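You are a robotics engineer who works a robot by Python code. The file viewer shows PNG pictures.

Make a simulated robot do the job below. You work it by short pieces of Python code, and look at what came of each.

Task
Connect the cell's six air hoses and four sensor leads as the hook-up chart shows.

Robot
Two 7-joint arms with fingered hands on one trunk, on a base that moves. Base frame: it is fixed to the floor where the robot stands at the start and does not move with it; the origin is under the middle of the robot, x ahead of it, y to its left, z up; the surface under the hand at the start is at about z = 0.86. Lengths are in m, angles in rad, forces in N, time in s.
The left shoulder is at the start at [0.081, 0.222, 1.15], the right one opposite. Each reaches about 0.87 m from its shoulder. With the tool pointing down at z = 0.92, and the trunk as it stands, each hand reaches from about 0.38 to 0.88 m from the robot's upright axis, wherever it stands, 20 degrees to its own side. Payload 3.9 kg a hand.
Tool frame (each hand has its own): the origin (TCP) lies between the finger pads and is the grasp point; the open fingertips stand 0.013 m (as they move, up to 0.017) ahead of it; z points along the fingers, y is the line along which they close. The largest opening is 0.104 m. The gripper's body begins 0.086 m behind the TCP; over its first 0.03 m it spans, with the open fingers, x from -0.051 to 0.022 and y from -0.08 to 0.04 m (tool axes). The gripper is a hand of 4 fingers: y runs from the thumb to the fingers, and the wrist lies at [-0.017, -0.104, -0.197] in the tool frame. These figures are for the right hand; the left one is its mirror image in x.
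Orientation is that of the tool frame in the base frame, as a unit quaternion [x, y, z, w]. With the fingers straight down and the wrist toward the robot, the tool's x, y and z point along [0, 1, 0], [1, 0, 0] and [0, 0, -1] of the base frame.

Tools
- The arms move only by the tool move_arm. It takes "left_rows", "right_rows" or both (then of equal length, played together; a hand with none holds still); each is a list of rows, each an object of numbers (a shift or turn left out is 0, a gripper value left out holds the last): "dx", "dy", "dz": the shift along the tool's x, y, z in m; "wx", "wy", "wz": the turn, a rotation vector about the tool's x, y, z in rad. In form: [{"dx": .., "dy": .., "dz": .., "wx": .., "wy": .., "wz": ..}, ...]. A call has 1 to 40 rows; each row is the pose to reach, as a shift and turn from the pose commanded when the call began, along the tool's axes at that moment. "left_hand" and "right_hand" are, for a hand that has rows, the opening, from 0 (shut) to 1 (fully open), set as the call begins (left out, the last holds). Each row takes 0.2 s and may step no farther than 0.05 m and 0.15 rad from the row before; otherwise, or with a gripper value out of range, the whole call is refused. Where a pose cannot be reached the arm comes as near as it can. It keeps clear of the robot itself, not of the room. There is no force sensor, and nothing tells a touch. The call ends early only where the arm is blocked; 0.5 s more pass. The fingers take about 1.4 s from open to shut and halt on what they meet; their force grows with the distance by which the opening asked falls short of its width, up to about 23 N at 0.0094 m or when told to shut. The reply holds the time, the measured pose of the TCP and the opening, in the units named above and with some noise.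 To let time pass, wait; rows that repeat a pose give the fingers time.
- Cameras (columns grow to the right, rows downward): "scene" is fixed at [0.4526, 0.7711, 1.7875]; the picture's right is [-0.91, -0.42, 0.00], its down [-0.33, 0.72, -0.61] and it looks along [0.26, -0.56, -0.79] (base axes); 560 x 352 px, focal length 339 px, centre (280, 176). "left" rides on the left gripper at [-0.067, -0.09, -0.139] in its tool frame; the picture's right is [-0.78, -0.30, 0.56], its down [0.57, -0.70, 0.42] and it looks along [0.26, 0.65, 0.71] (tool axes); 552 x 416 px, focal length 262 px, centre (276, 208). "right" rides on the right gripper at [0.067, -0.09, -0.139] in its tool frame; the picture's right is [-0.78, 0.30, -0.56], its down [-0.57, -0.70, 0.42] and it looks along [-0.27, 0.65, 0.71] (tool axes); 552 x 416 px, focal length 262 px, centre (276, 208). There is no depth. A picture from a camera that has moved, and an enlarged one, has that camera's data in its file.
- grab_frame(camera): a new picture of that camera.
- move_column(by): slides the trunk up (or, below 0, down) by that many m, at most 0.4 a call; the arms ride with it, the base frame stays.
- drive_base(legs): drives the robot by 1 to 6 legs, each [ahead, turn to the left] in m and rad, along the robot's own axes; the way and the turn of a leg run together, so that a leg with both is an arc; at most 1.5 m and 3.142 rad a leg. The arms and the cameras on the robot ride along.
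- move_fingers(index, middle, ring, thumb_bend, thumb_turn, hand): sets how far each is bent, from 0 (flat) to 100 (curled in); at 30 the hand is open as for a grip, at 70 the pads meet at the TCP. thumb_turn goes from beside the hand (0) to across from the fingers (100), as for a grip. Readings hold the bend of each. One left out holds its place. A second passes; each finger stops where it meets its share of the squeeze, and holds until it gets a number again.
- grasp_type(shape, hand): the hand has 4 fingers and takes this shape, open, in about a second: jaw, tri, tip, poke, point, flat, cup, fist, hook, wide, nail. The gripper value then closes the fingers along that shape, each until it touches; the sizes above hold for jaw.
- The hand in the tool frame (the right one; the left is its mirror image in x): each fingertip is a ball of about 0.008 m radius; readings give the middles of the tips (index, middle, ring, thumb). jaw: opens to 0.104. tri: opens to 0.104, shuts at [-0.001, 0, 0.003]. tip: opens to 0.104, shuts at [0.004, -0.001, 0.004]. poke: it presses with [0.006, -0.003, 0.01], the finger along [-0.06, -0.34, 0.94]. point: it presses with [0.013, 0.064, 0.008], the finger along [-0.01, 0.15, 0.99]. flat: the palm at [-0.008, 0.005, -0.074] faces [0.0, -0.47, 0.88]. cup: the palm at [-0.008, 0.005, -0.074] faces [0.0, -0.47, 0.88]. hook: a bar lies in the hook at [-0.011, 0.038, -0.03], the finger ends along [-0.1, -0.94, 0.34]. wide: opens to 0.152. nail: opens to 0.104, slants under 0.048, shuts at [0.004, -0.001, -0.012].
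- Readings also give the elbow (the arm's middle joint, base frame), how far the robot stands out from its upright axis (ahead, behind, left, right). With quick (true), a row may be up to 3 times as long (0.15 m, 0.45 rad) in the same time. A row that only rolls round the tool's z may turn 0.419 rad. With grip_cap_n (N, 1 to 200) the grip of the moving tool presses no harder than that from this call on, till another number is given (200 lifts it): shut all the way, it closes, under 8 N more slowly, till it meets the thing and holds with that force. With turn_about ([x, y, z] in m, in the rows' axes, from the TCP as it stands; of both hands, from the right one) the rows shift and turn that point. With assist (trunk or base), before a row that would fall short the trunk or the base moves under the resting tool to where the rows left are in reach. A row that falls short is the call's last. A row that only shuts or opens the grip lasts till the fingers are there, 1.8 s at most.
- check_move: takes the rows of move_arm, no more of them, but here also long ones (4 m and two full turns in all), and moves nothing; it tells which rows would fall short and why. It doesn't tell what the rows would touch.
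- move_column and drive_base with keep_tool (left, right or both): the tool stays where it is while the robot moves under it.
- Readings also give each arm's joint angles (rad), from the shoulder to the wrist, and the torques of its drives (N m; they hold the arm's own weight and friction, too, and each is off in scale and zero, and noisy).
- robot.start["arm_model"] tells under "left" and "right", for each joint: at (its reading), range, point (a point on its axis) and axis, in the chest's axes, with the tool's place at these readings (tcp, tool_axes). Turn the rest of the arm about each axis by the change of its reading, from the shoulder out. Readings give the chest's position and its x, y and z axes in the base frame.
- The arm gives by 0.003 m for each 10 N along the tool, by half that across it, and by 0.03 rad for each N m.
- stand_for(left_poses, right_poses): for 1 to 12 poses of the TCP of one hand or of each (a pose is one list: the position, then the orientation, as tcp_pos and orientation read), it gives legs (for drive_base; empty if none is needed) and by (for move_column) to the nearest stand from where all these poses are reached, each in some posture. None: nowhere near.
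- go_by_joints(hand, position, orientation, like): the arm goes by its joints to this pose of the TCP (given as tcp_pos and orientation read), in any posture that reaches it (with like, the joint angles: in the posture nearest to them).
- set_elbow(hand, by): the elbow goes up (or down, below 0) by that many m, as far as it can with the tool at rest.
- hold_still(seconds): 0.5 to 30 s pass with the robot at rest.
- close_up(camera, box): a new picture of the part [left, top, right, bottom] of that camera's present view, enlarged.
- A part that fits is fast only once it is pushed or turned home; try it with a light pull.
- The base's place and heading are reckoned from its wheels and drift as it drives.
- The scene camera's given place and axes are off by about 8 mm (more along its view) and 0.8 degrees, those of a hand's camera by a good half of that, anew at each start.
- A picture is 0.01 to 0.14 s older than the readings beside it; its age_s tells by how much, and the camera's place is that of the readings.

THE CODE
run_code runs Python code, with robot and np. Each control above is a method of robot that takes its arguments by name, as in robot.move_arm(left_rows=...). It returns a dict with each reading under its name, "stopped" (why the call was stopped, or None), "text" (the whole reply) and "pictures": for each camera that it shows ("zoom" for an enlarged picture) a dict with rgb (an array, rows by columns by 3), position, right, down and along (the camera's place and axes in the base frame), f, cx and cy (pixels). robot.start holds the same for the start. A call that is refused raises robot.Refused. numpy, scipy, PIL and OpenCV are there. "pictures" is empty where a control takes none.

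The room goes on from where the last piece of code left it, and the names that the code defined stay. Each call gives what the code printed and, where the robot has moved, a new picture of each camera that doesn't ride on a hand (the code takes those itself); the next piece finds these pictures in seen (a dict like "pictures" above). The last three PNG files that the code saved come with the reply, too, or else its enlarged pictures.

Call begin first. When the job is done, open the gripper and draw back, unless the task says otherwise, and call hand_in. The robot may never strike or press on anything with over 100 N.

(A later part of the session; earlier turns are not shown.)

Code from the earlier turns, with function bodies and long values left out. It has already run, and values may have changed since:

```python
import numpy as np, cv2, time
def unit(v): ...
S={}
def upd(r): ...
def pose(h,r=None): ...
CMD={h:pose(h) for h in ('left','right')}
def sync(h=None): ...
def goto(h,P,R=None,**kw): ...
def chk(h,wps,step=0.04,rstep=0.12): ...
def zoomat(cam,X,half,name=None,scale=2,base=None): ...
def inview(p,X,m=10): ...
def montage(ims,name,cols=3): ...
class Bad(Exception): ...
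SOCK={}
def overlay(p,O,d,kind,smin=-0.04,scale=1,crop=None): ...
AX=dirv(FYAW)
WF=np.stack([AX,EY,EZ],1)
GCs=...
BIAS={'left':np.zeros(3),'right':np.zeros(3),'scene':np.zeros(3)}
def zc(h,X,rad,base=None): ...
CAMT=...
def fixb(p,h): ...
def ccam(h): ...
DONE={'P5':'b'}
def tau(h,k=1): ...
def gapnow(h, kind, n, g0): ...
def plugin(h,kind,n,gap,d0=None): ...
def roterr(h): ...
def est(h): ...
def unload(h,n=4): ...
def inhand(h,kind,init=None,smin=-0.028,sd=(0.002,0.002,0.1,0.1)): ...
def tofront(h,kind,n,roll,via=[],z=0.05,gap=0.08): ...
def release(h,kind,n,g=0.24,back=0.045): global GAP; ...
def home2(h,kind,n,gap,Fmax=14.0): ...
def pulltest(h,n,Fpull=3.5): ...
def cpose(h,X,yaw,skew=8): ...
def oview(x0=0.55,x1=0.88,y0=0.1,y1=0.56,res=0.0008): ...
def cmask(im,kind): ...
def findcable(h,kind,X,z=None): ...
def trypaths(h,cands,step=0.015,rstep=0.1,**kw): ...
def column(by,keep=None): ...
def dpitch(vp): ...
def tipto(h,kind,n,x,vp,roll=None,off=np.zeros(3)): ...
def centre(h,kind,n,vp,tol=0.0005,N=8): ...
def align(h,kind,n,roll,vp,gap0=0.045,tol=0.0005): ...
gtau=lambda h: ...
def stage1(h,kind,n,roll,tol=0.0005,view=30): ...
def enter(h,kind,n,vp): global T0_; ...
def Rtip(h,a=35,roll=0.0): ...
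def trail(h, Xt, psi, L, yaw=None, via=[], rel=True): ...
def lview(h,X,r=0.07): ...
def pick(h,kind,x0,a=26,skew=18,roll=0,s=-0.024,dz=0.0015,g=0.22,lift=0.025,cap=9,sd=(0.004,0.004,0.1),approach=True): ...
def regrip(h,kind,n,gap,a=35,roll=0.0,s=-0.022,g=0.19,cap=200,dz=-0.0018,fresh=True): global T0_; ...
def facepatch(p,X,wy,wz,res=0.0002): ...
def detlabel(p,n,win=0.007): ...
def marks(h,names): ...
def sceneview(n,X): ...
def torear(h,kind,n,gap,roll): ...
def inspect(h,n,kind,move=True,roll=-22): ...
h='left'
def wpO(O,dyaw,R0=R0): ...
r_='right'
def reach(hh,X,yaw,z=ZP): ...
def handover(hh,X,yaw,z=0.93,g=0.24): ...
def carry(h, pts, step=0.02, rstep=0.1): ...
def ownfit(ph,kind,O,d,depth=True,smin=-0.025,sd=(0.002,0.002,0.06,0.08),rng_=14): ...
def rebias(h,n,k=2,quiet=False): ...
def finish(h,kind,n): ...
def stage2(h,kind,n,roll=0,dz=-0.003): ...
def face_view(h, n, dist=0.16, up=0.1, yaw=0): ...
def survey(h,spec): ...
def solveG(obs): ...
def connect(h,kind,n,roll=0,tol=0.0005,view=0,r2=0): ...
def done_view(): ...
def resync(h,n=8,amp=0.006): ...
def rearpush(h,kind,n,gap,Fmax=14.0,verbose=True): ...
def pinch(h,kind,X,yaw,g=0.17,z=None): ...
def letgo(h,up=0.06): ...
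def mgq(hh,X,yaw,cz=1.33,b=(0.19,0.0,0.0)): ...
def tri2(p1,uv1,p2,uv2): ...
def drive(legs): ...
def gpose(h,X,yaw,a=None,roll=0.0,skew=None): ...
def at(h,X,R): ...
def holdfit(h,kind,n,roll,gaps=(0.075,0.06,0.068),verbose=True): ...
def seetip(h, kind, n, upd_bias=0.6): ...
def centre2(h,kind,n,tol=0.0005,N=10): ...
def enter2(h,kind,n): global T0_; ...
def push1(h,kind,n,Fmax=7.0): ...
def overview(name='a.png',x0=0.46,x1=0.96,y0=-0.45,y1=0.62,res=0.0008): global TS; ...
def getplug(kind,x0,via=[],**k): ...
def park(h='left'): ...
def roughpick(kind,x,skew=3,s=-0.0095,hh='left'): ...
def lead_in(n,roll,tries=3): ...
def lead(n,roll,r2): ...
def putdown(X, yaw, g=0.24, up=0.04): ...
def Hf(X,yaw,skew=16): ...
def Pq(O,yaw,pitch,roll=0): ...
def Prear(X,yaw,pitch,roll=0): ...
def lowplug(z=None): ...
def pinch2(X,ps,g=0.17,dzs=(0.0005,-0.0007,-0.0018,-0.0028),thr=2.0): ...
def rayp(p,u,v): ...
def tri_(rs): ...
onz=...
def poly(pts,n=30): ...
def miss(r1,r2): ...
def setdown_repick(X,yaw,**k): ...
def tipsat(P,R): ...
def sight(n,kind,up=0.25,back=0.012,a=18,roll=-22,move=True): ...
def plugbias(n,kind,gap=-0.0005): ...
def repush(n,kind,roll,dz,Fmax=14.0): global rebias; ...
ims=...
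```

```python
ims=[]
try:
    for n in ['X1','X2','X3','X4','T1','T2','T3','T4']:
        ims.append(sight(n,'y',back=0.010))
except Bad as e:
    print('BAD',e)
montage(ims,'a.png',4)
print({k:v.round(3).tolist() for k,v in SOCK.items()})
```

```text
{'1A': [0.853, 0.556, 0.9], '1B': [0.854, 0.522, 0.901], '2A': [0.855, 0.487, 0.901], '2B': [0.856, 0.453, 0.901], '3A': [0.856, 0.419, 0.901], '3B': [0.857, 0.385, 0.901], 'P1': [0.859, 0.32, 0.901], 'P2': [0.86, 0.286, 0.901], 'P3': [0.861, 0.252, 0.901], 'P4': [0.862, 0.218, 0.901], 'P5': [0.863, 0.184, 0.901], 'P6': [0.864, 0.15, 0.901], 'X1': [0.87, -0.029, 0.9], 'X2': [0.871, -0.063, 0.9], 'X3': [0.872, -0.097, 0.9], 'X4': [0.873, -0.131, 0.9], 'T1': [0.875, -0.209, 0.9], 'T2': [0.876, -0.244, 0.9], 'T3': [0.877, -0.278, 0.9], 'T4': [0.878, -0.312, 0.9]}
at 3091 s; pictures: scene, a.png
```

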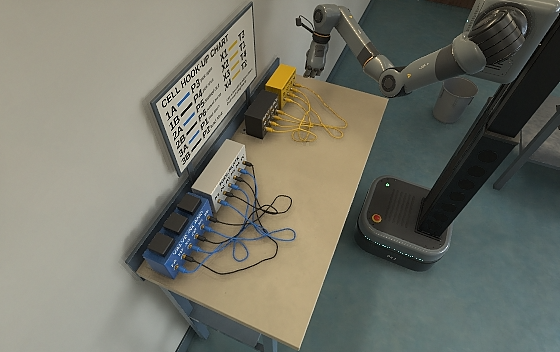

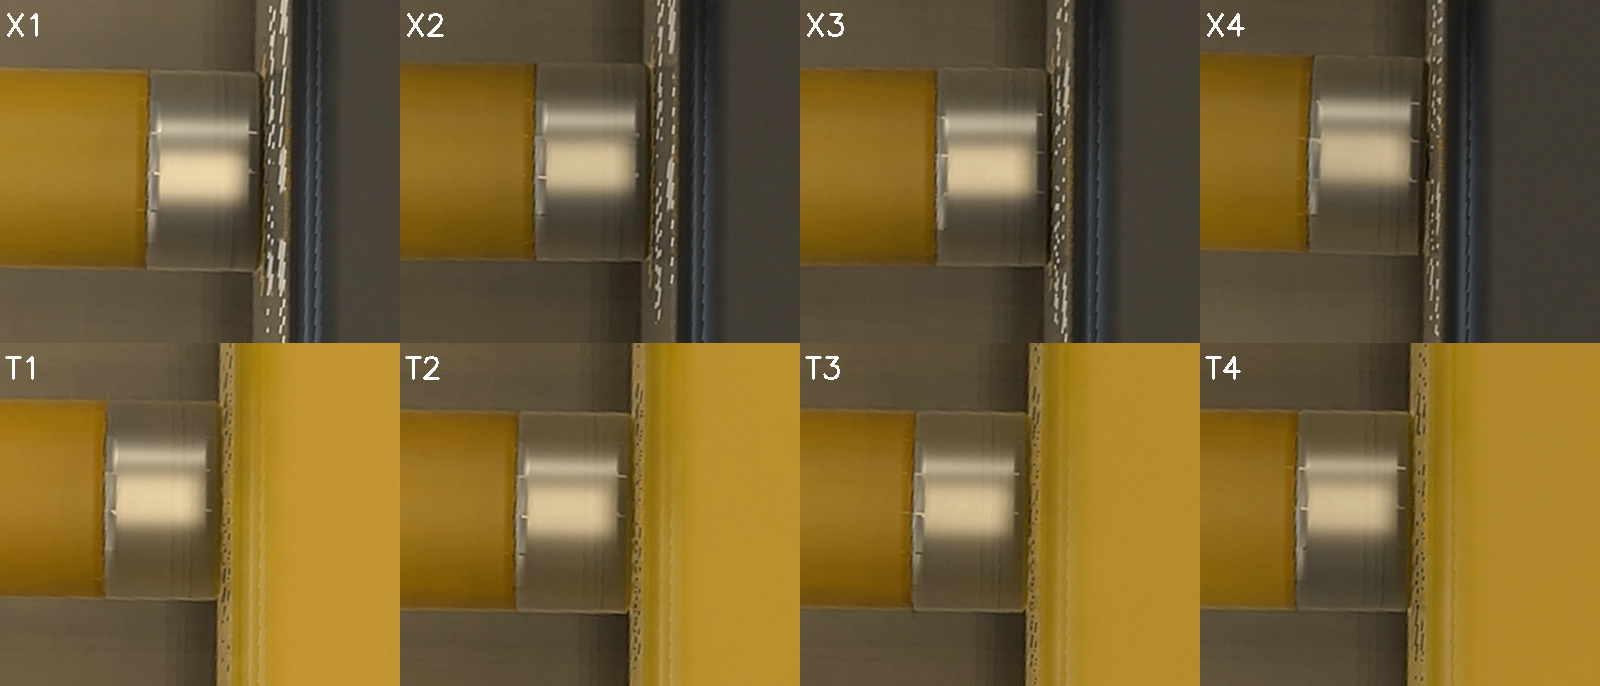

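```python
ims=[]
try:
    goto(h,CMD[h][0]+[-0.03,0,0.02],None)
    goto(h,CMD[h][0]+[0,0.25,0.0],None)
    for n in ['P6','P5','P4','P3','P2','P1']:
        ims.append(sight(n,DONE[n],back=0.010))
except Bad as e:
    print('BAD',e)
if ims: montage(ims,'a.png',3)
```

```text
BAD unreach: left hand would fall short: row 1, 2, 3 (row 1: the arm is stretched; short by 0.013 m and 0.0 rad; the last pose is in reach with the trunk moved by -0.15 m; with assist the robot looks for a place from which the rows are in reach)
left fingertips at the last pose, as now bent (base frame): [[0.802
at 3100 s; pictures: scene, a.png
```

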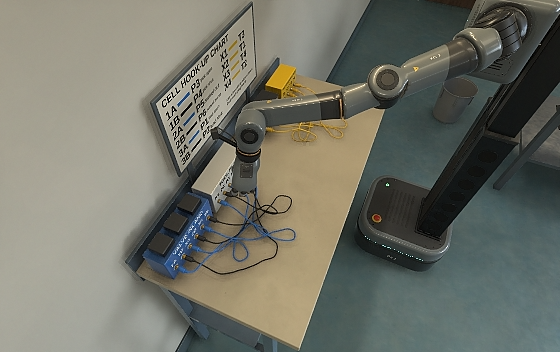

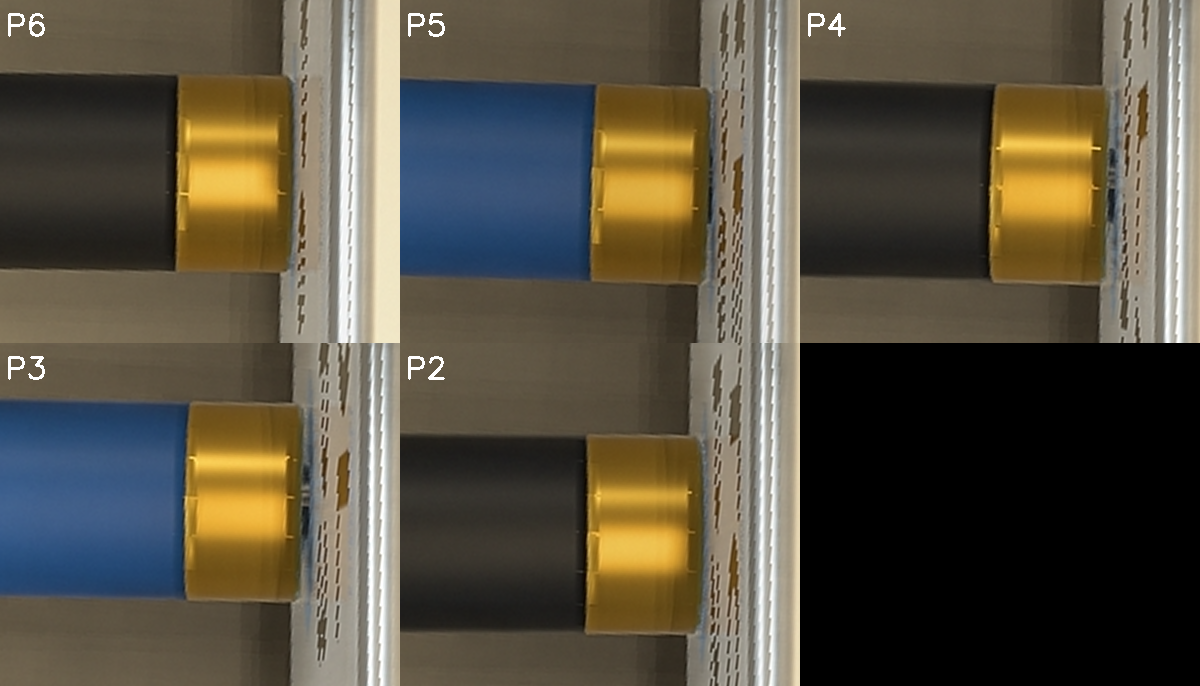

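```python
goto(h,CMD[h][0]+[-0.08,-0.05,0.04],None)
sc_=ccam('scene')
for nm,uv in [('leg',(497,187)),('bin',(452,118)),('base rear',(450,245)),('base front-left',(357,228)),('base left-rear',(420,268)),('pic corner',(559,351)),('right edge',(559,250))]:
    print(nm,onz(sc_,*uv,z=0.0).round(2))
print(S['stands out'],S['robot x, y, heading'],pose(r_)[0],S['right_elbow'],S['left_elbow'],S['chest position'])
p=robot.grab_frame(camera='right')['pictures']['right']; montage([p['rgb'],fixb(zoomat('scene',[-0.3,-0.4,0.3],110,base=sc_),'scene')['rgb']],'b.png',2)
```

```text
leg [-0.32 -1.    0.  ]
bin [ 0.04 -1.54  0.  ]
base rear [-0.1  -0.44  0.  ]
base front-left [ 0.42 -0.31  0.  ]
base left-rear [ 0.03 -0.22  0.  ]
pic corner [-0.66 -0.09  0.  ]
right edge [-0.67 -0.68  0.  ]
[0.581, 0.243, 0.679, 0.653] [0.2044, -0.3831, -0.004] [ 0.5214 -0.9782  1.0436] [0.1642, -0.8415, 1.452] [0.3469, 0.0866, 1.1956] [0.2031, -0.3823, 1.3308]
at 3102 s; pictures: scene, b.png
```

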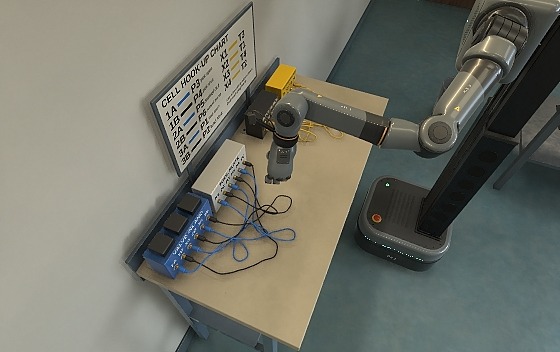

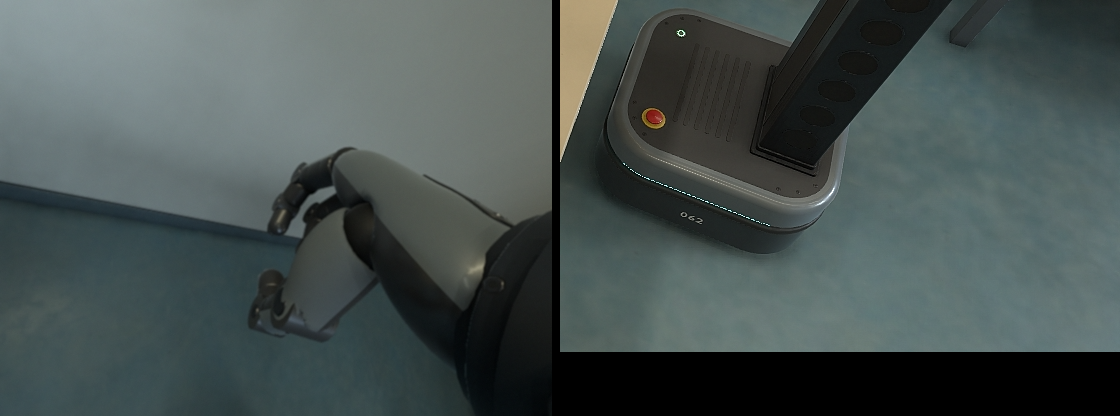

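```python
try:
    goto(h,np.array([0.655,-0.04,1.07]),None)
    sync(r_); goto(r_,np.array([0.61,-0.79,1.08]),None,tol=0.02)
    print(S['stands out'])
    drive([[-0.12,0],[0,-0.9],[-0.49,0],[0,0.9]])
except Bad as e:
    print('BAD',e)
```

```text
[0.521, 0.243, 0.57, 0.517]
None [-0.2179, 0.0018, -0.018] [0.521, 0.235, 0.57, 0.517]
at 3115 s; pictures: scene
```

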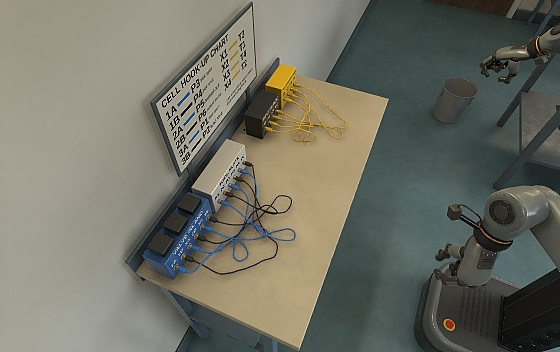

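```python
from PIL import Image
z1=robot.close_up(camera='scene',box=[140,0,280,180])['pictures']['zoom']['rgb']
Image.fromarray(z1).resize((z1.shape[1]*2,z1.shape[0]*2),Image.LANCZOS).save('c.png')
overview('a.png',0.55,0.92,0.08,0.62,0.0004)
overview('b.png',0.55,0.92,-0.40,0.04,0.0004)
```

```text
at 3115 s; pictures: c.png, a.png, b.png
```

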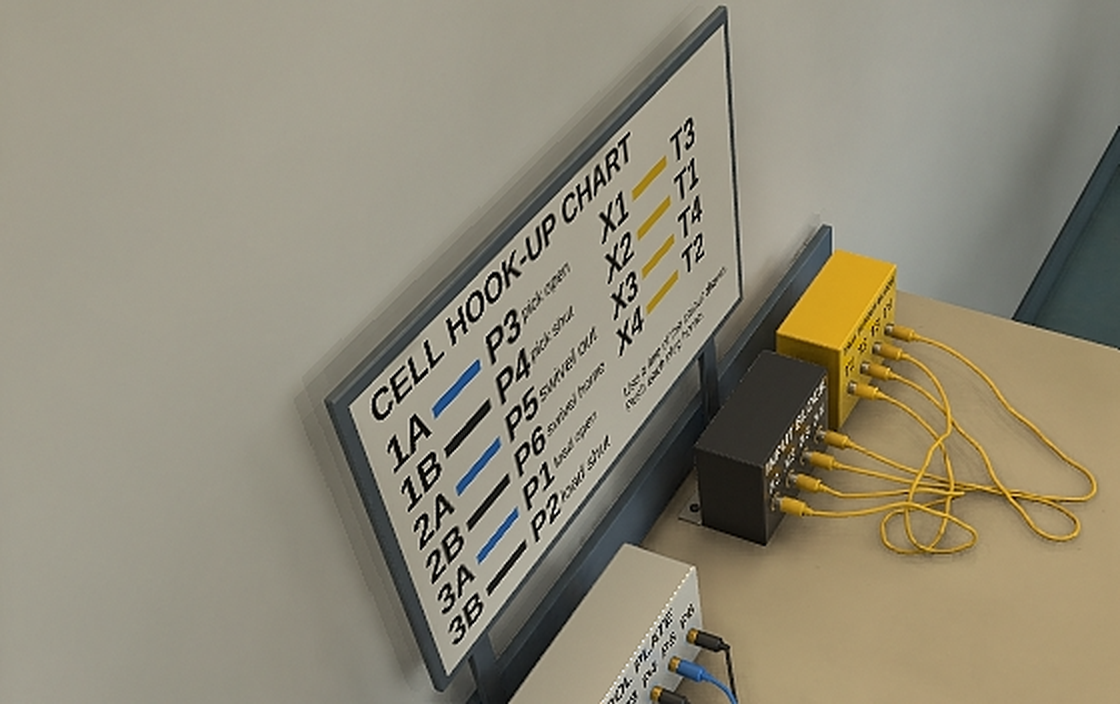

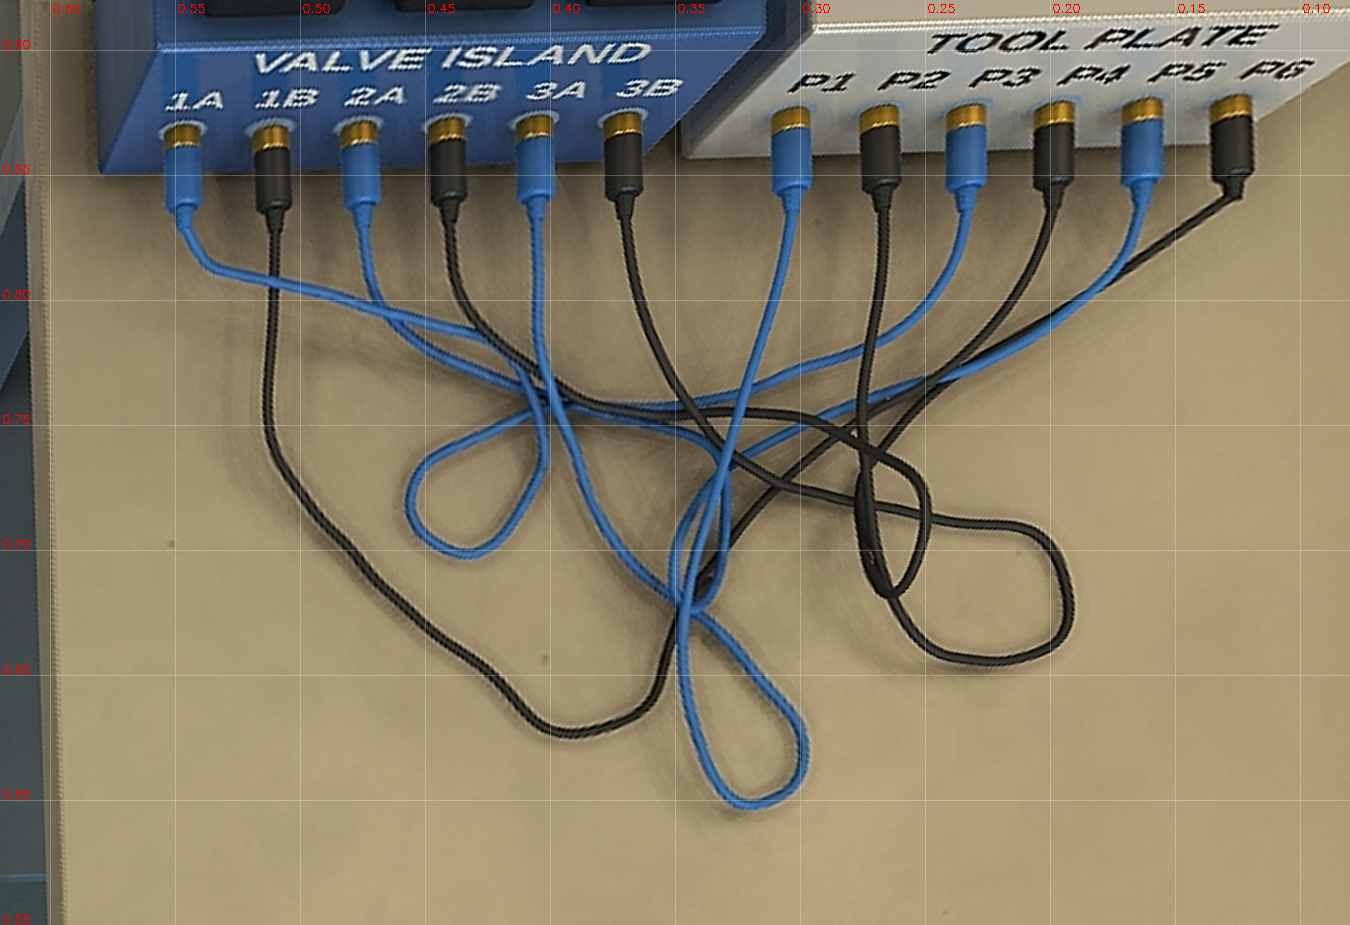

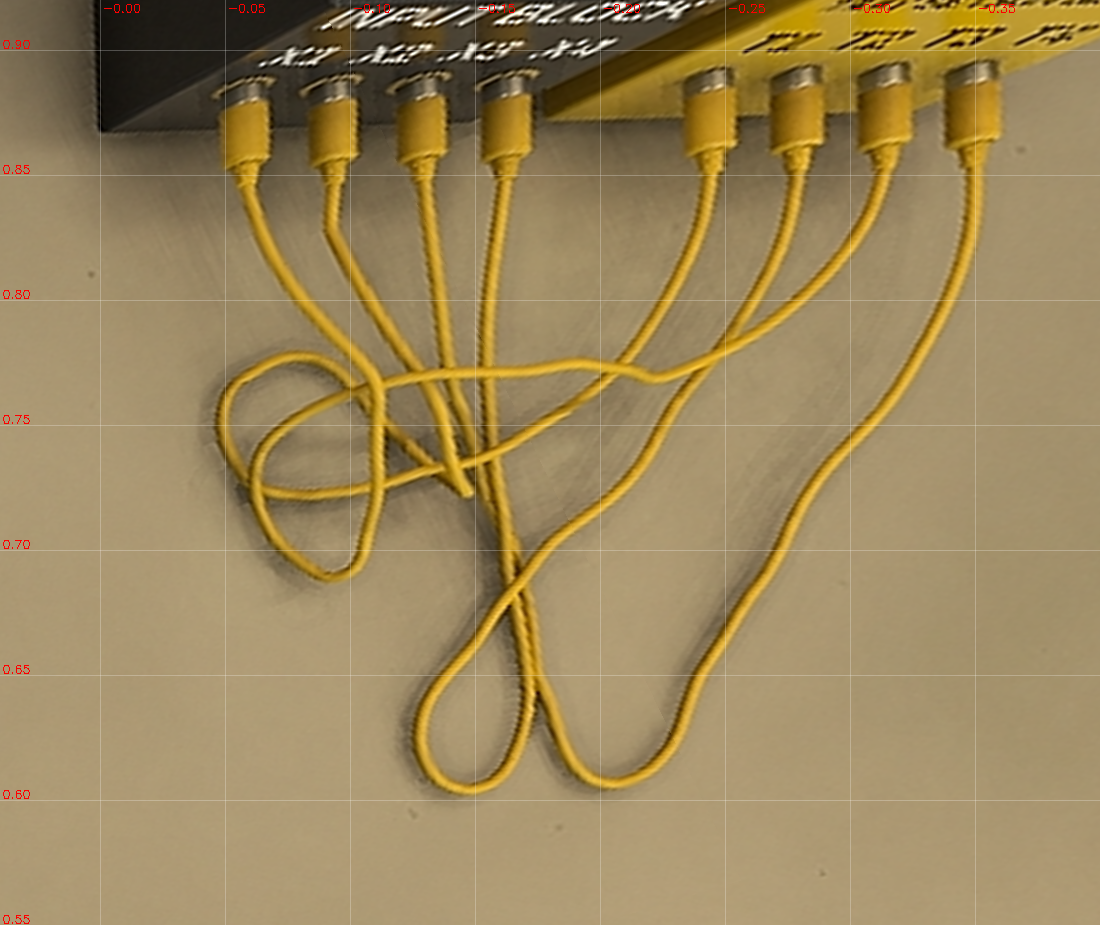

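```python
try:
    drive([[0,0.018],[0.42,0]])
    resync(h,6)
    obs=survey(h,[('P3',0.13,0.13,-10,0),('3B',0.13,0.13,-10,0),('2A',0.13,0.13,0,0)])
    c,xg=solveG(obs)
except Bad as e:
    print('BAD',e)
print(BIAS[h])
```

```text
None [0.2043, 0.0053, 0.011] [0.522, 0.243, 0.57, 0.517]
resync [-0.9 -0.3  1.2] [0.5 0.9 0.8] [ 0.11 -0.07  0.03]
BAD unreach: left hand would fall short: row 4, 5 (row 4: joint 6, 7 at its end (1 is at the shoulder); short by 0.033 m and 0.07 rad; another posture of the arm reaches the last pose; with assist the robot looks for a place from which the rows are in reach)
left fingertips at the last pose, as now bent (base fr
[ 0.0029  0.0064 -0.0008]
at 3123 s; pictures: scene
```

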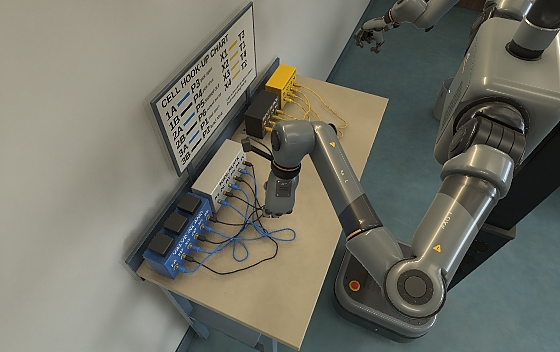

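```python
print(S['left_joint angles'])
try:
    obs=survey(h,[('P2',0.10,0.10,-22,0),('3A',0.10,0.10,-22,0),('1B',0.10,0.10,-15,0)])
    c,xg=solveG(obs)
except Bad as e:
    print('BAD',e)
print(BIAS[h],S['left_joint angles'])
montage([robot.grab_frame(camera='left')['pictures']['left']['rgb']],'b.png',1)
```

```text
[0.143, 1.244, -0.236, 2.307, 1.072, -1.88, 2.864]
P2 2; 3A 0; 1B 0; 
G [ 1.8  0.8 -0.9] deg -0.35 rms 0.00 2
[ 0.0029  0.0064 -0.0008] [0.251, 1.262, -0.456, 1.742, 0.846, -1.443, 2.559]
at 3127 s; pictures: scene, b.png
```

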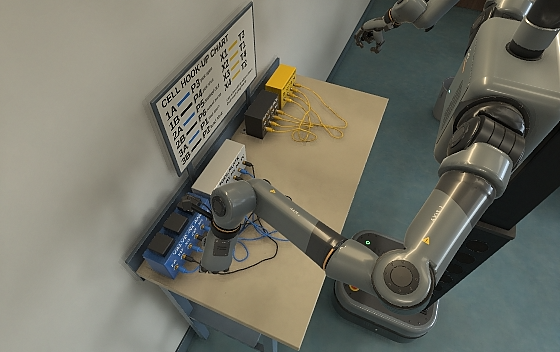

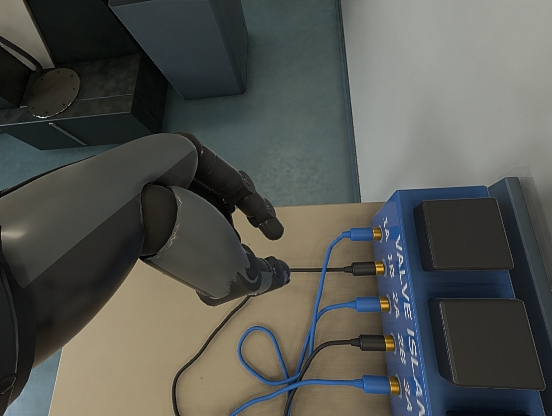

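```python
def plugobs(names,sd=0.004,show=None):
    obs=[]; p0=ccam(h)
    for n in names:
        if not inview(p0,SOCK[n],25): continue
        p=zc(h,SOCK[n]-0.012*AX,0.032,p0)
        O,d,sc=ownfit(p,DONE[n],SOCK[n],AX,depth=False,smin=-0.036,sd=(sd,sd,0.03,0.03))
        O,d,sc=ownfit(p,DONE[n],O,d,depth=False,smin=-0.036,sd=(0.001,0.001,0.02,0.02))
        print(n,((O-SOCK[n])@WF*1000).round(1),'%.2f'%sc,end='; ')
        if show is not None: show.append(overlay(p,O,d,DONE[n],-0.036))
        if sc>0.38: obs.append((n,np.array(p['position']),unit(O-p['position']),SOCK[n]))
    print(); return obs
sh=[]
obs=plugobs(['1A','1B','2A','2B','3A'],show=sh); montage(sh,'b.png',3)
```

```text
1A [ 3.1 -0.7  0.2] 0.51; 1B [ 2.2 -0.7  1.2] 0.51; 2A [2.3 0.1 0.9] 0.48; 2B [2.4 0.6 0.4] 0.49; 3A [2.1 0.9 0.2] 0.50;
at 3127 s; pictures: b.png
```

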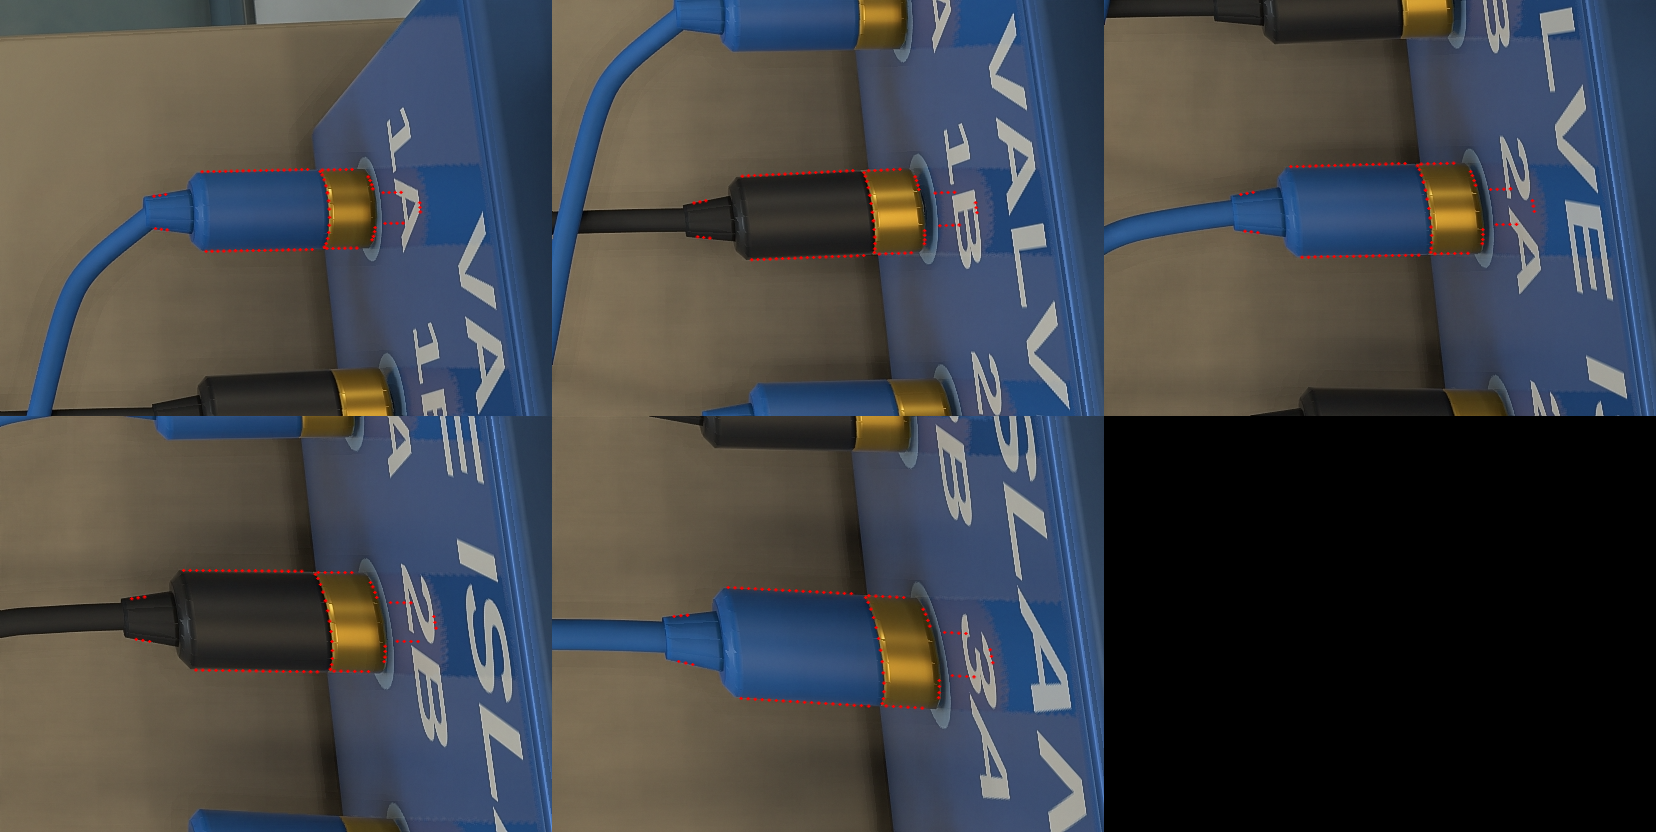

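```python
BIAS[h]=BIAS[h]-np.array([0.0022,0.0,0.0005]); print(BIAS[h])
ims=[]
try:
    for n in ['1A','1B','2A','2B','3A','3B','P1']:
        ims.append(sight(n,DONE[n],back=0.010,up=0.26))
except Bad as e:
    print('BAD',e)
if ims: montage(ims,'a.png',4)
print(S['left_joint angles'])
```

```text
[ 0.0007  0.0064 -0.0013]
[0.59, 0.88, -0.674, 1.705, 0.834, -1.759, 2.747]
at 3134 s; pictures: scene, a.png
```

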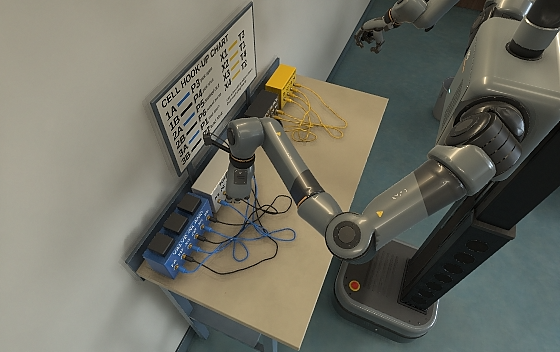

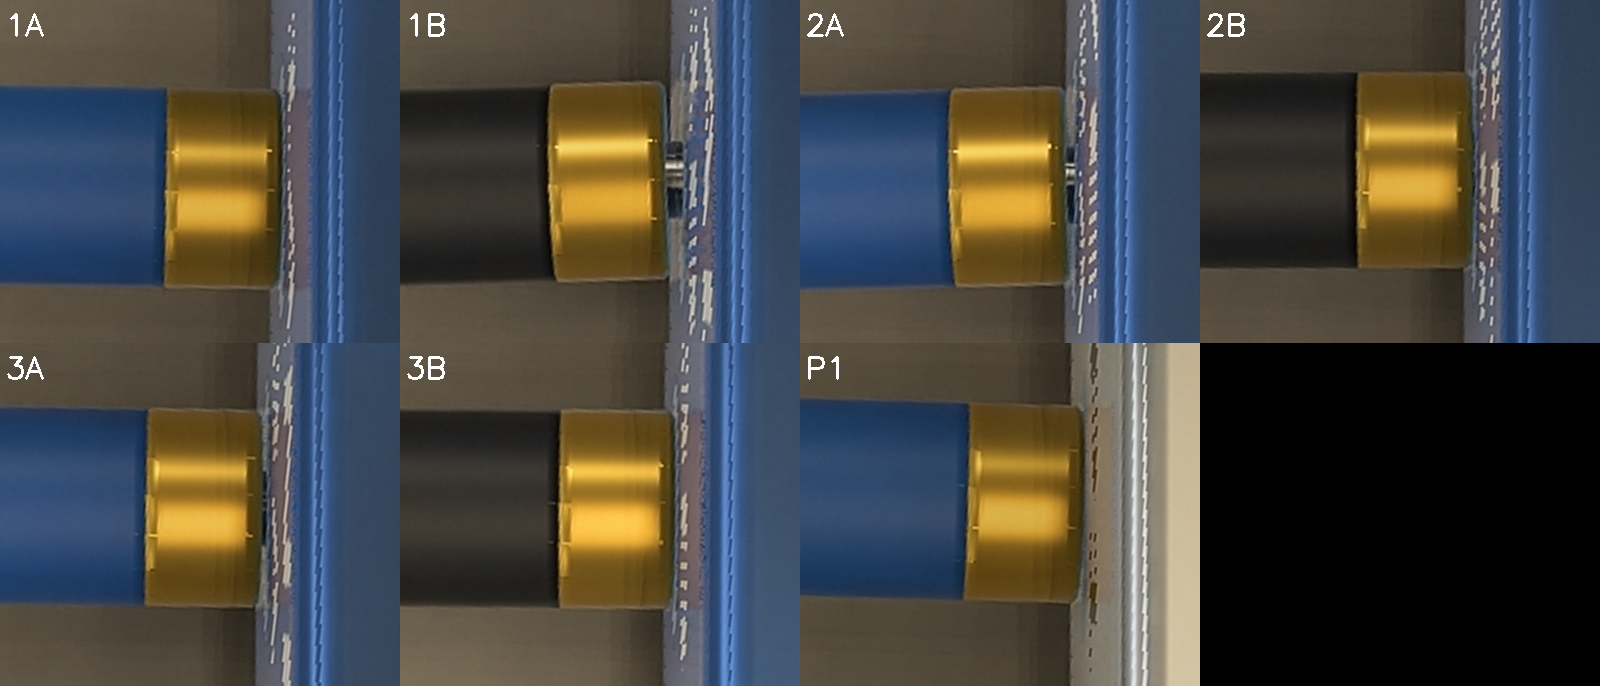

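```python
Xx=np.array([0.765,0.262,0.875])
ims=[]
try:
    for C,a,roll in [([0.76,0.31,1.14],18,-22),([0.70,0.30,1.14],25,-22)]:
        R=Rtip(h,a,roll); P=np.array(C)-R@CAMT[h][0]-BIAS[h]; t=tipsat(P,R); print(t[:,2].min())
        goto(h,P,R,step=0.025,hold=1)
        p=zc(h,Xx,0.06); ims.append(np.clip(255*(p['rgb']/255.)**0.6,0,255).astype(np.uint8))
        ims.append(robot.grab_frame(camera='left')['pictures']['left']['rgb'])
except Bad as e:
    print('BAD',e)
if ims: montage(ims,'a.png',2)
```

```text
0.9583948583774831
0.9539704836205584
at 3137 s; pictures: scene, a.png
```

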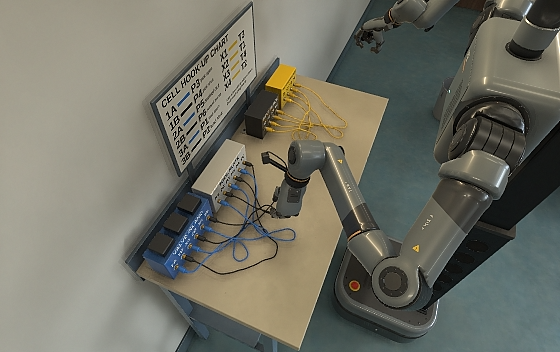

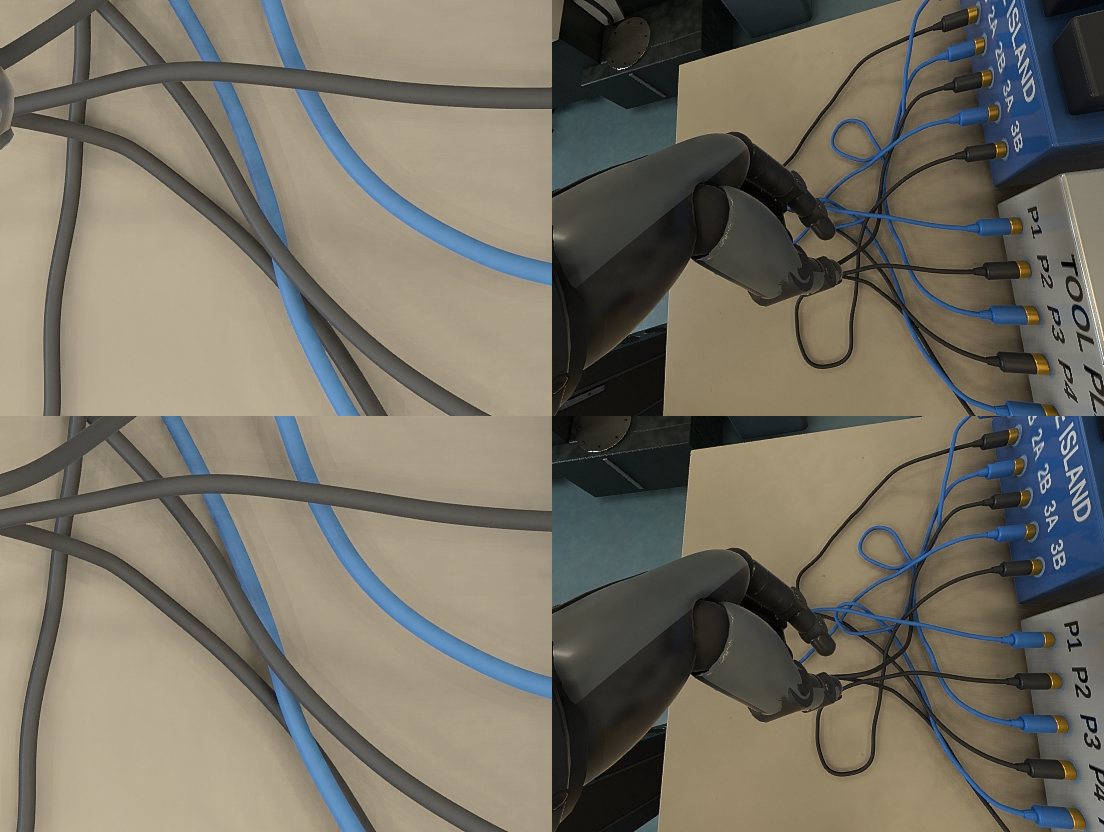

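```python
ims=[]
try:
    for C,a,roll in [([0.66,0.36,1.16],10,-22),([0.66,0.44,1.16],10,-10)]:
        R=Rtip(h,a,roll); P=np.array(C)-R@CAMT[h][0]-BIAS[h]; t=tipsat(P,R); print(t[:,2].min())
        goto(h,P,R,step=0.025,hold=1)
        p0=ccam(h)
        for X in ([0.715,0.295,0.88],[0.70,0.35,0.875],[0.765,0.40,0.875]):
            p=zc(h,X,0.065,p0); ims.append(np.clip(255*(p['rgb']/255.)**0.6,0,255).astype(np.uint8))
except Bad as e:
    print('BAD',e)
if ims: montage(ims,'a.png',3)
```

```text
0.9860306944647426
0.9936956640965543
at 3140 s; pictures: scene, a.png
```

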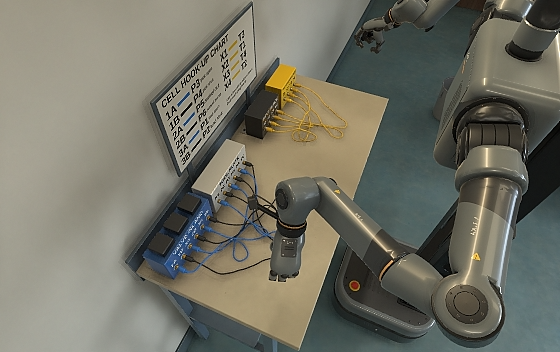

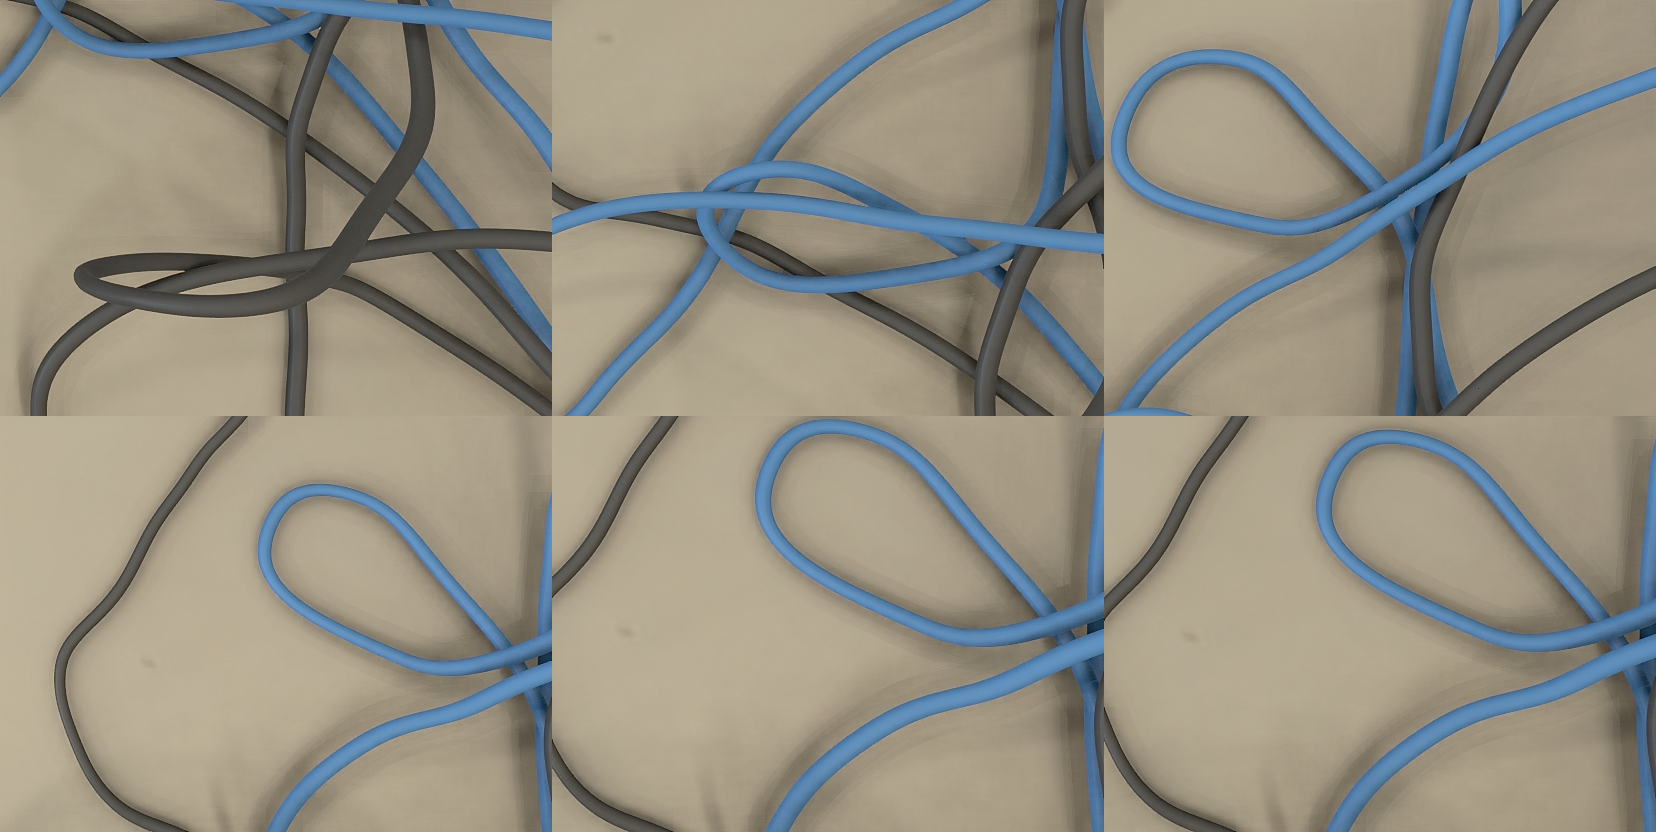

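```python
def precheck(n,roll):
    R=Rtip(h,35,roll); X=SOCK[n]-0.039*AX; f=lambda Y:(Y-R@(GCs['tip'])-BIAS[h],R)
    return chk(h,[f(X-0.055*AX+[0,0,0.06]),f(X-0.02*AX+[0,0,0.025]),f(X),f(X+0.015*AX)])[:250]
try:
    r=upd(robot.set_elbow(hand='left',by=-0.08)); print(r['stopped'],S['left_joint angles'])
    t=precheck('1B',0); print(t)
    if 'every row' in t:
        ims=repush('1B','k',0,-0.004); montage(ims,'a.png',3)
except Bad as e:
    print('BAD',e)
```

```text
None [-0.265, 1.089, -0.054, 2.22, 0.644, -1.899, 2.459]
every row is in reach
left fingertips at the last pose, as now bent (base frame): [[0.826, 0.531, 0.901], [0.789, 0.504, 0.933], [0.772, 0.492, 0.93], [0.831, 0.499, 0.903]]
bias [ 0.4  7.6 -0.9] 2 maxres 0.09
  plug fit off [ 0.3  0.5 -0.6] sc 0.50
  tips off [ 0.1  0.4 -0.4]
  gripped 15.0 [ 1.1 -1.7  1.5]
  gap/dir/F -0.5/(2,5)/1 -1.0/(0,6)/6 -0.8/(0,7)/6 0.4/(-1,4)/8 0.0/(0,2)/10 0.5/(-2,4)/12 0.6/(-1,2)/13 1.4/(-2,5)/13 1.5/(-2,3)/14 F [13.9 -1.7  2.4] sc 0.56
pushed 1.5 True 16.5
at 3163 s; pictures: scene, a.png
```

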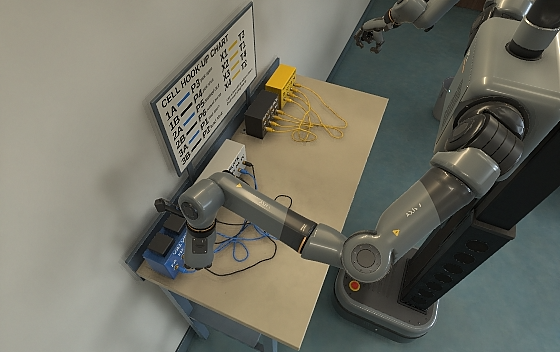

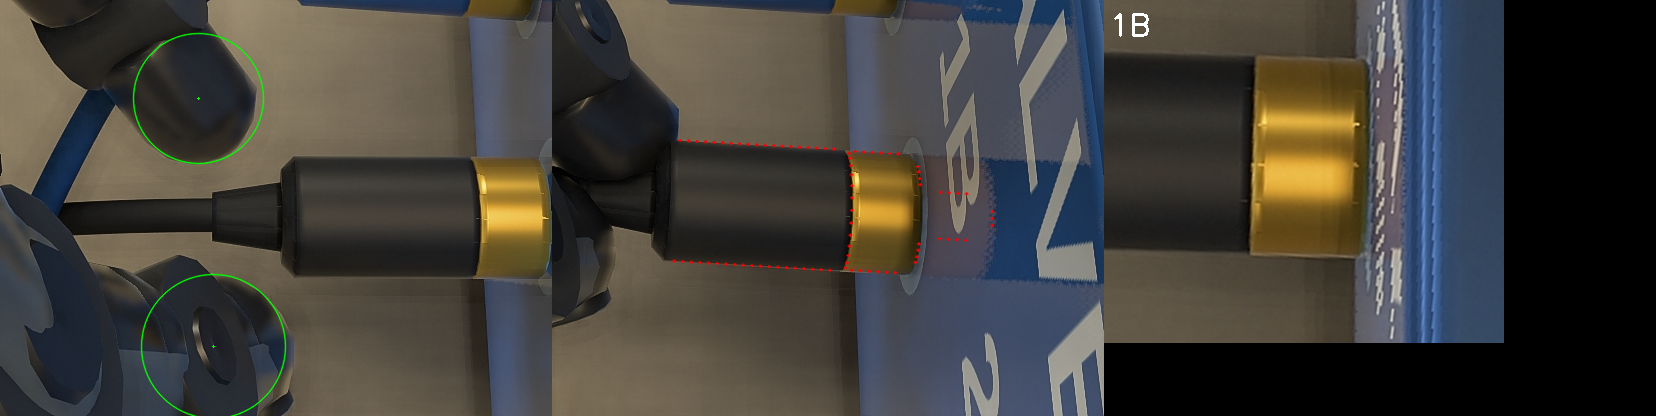

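```python
try:
    t=precheck('2A',0); print(t[:60])
    if 'every row' in t:
        ims=repush('2A','b',0,-0.004); montage(ims,'a.png',3)
    for n in ['P3','P5']: print(n,precheck(n,0)[:200])
except Bad as e:
    print('BAD',e)
```

```text
every row is in reach
left fingertips at the last pose, as n
bias [ 1.   6.3 -0.8] 2 maxres 0.14
  plug fit off [-0.6  1.3 -0.1] sc 0.50
  tips off [ 0.1 -1.1 -0.7]
  gripped 14.6 [ 1.1 -0.2  0.2]
  gap/dir/F -0.2/(0,6)/1 1.2/(-0,5)/6 0.6/(-0,4)/7 0.8/(-1,3)/9 1.1/(-2,4)/11 1.1/(-2,4)/12 1.4/(-1,2)/15 1.5/(-1,3)/13 F [13.4 -2.   0.2] sc 0.51
pushed 1.5 True 15.4
P3 every row is in reach
left fingertips at the last pose, as now bent (base frame): [[0.834, 0.261, 0.9], [0.796, 0.234, 0.933], [0.779, 0.223, 0.93], [0.838, 0.228, 0.902]]
P5 every row is in reach
left fingertips at the last pose, as now bent (base frame): [[0.835, 0.193, 0.9], [0.798, 0.166, 0.933], [0.781, 0.155, 0.93], [0.84, 0.16, 0.903]]
at 3183 s; pictures: scene, a.png
```

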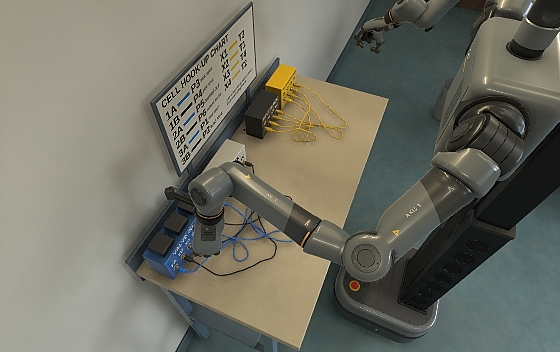

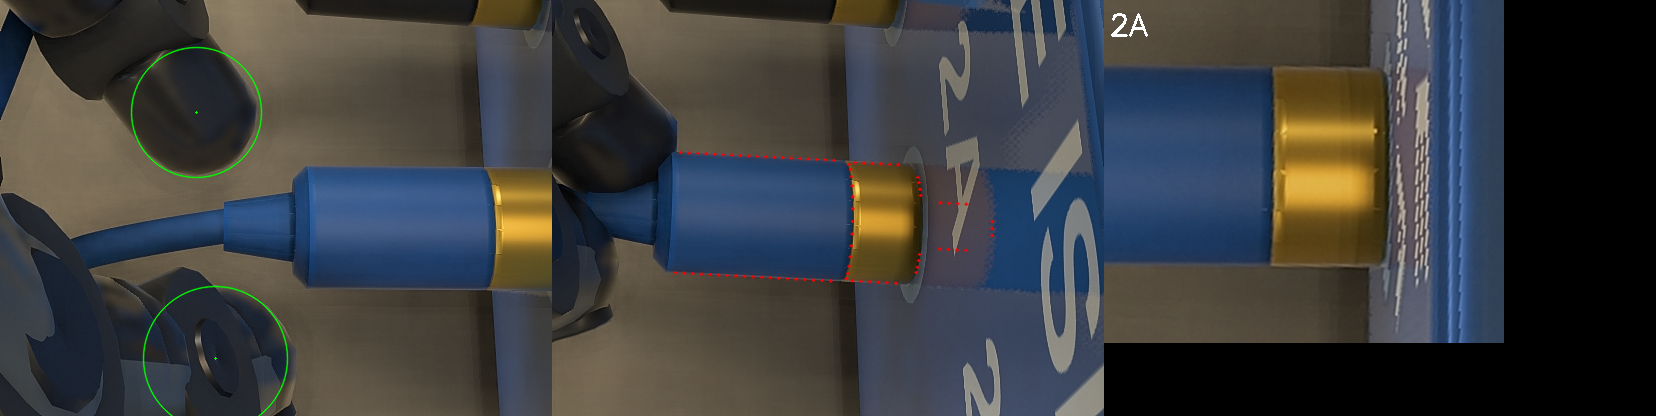

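```python
try:
    sight('P3','b')
    t=precheck('P3',0); print(t[:60])
    if 'every row' in t:
        ims=repush('P3','b',0,-0.004); montage(ims,'a.png',3)
    print(S['left_joint angles'])
except Bad as e:
    print('BAD',e)
```

```text
every row is in reach
left fingertips at the last pose, as n
bias [ 1.   6.6 -0.7] 3 maxres 0.37
  plug fit off [-0.4  0.3 -0.9] sc 0.52
  tips off [ 0.2 -0.4 -0.5]
  gripped 15.3 [ 3.3 -0.9 -0.7]
  gap/dir/F 0.2/(2,4)/3 0.1/(1,4)/6 0.6/(-0,2)/9 0.5/(-1,3)/13 0.3/(-2,3)/12 0.7/(-2,3)/14 F [14.  -1.4  0.9] sc 0.52
pushed 0.7 True 15.5
[0.464, 0.215, -0.258, 1.559, 0.096, -1.981, 2.396]
at 3206 s; pictures: scene, a.png
```

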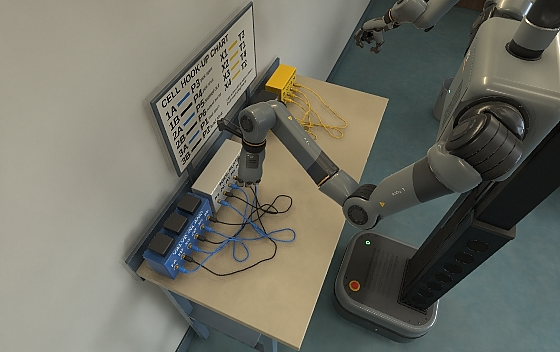

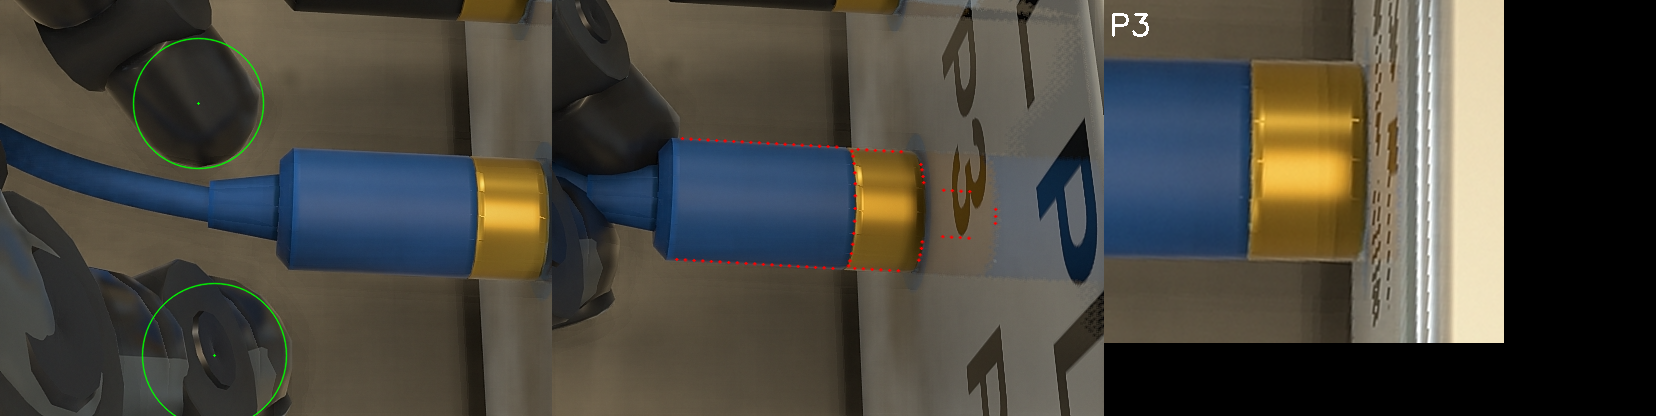

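```python
try:
    t=precheck('P4',0); print(t[:160])
    if 'every row' in t:
        ims=repush('P4','k',0,-0.004); montage(ims,'a.png',3)
    print(S['left_joint angles'])
except Bad as e:
    print('BAD',e)
```

```text
every row is in reach
left fingertips at the last pose, as now bent (base frame): [[0.835, 0.227, 0.9], [0.798, 0.2, 0.933], [0.78, 0.188, 0.93], [0.839, 0.194,
bias [ 0.7  6.3 -0.7] 3 maxres 0.34
  plug fit off [-0.5  0.5 -0.7] sc 0.49
  tips off [ 0.1 -1.2 -0.8]
  gripped 14.8 [ 0.7 -1.2  1.1]
  gap/dir/F -1.2/(2,4)/1 -0.1/(1,3)/5 -0.1/(-1,2)/11 -0.5/(-0,-0)/13 0.1/(-2,3)/14 F [14.  -0.6  1.2] sc 0.53
pushed 0.1 True 15.6
[0.489, 0.188, -0.319, 1.546, 0.105, -1.995, 2.461]
at 3224 s; pictures: scene, a.png
```

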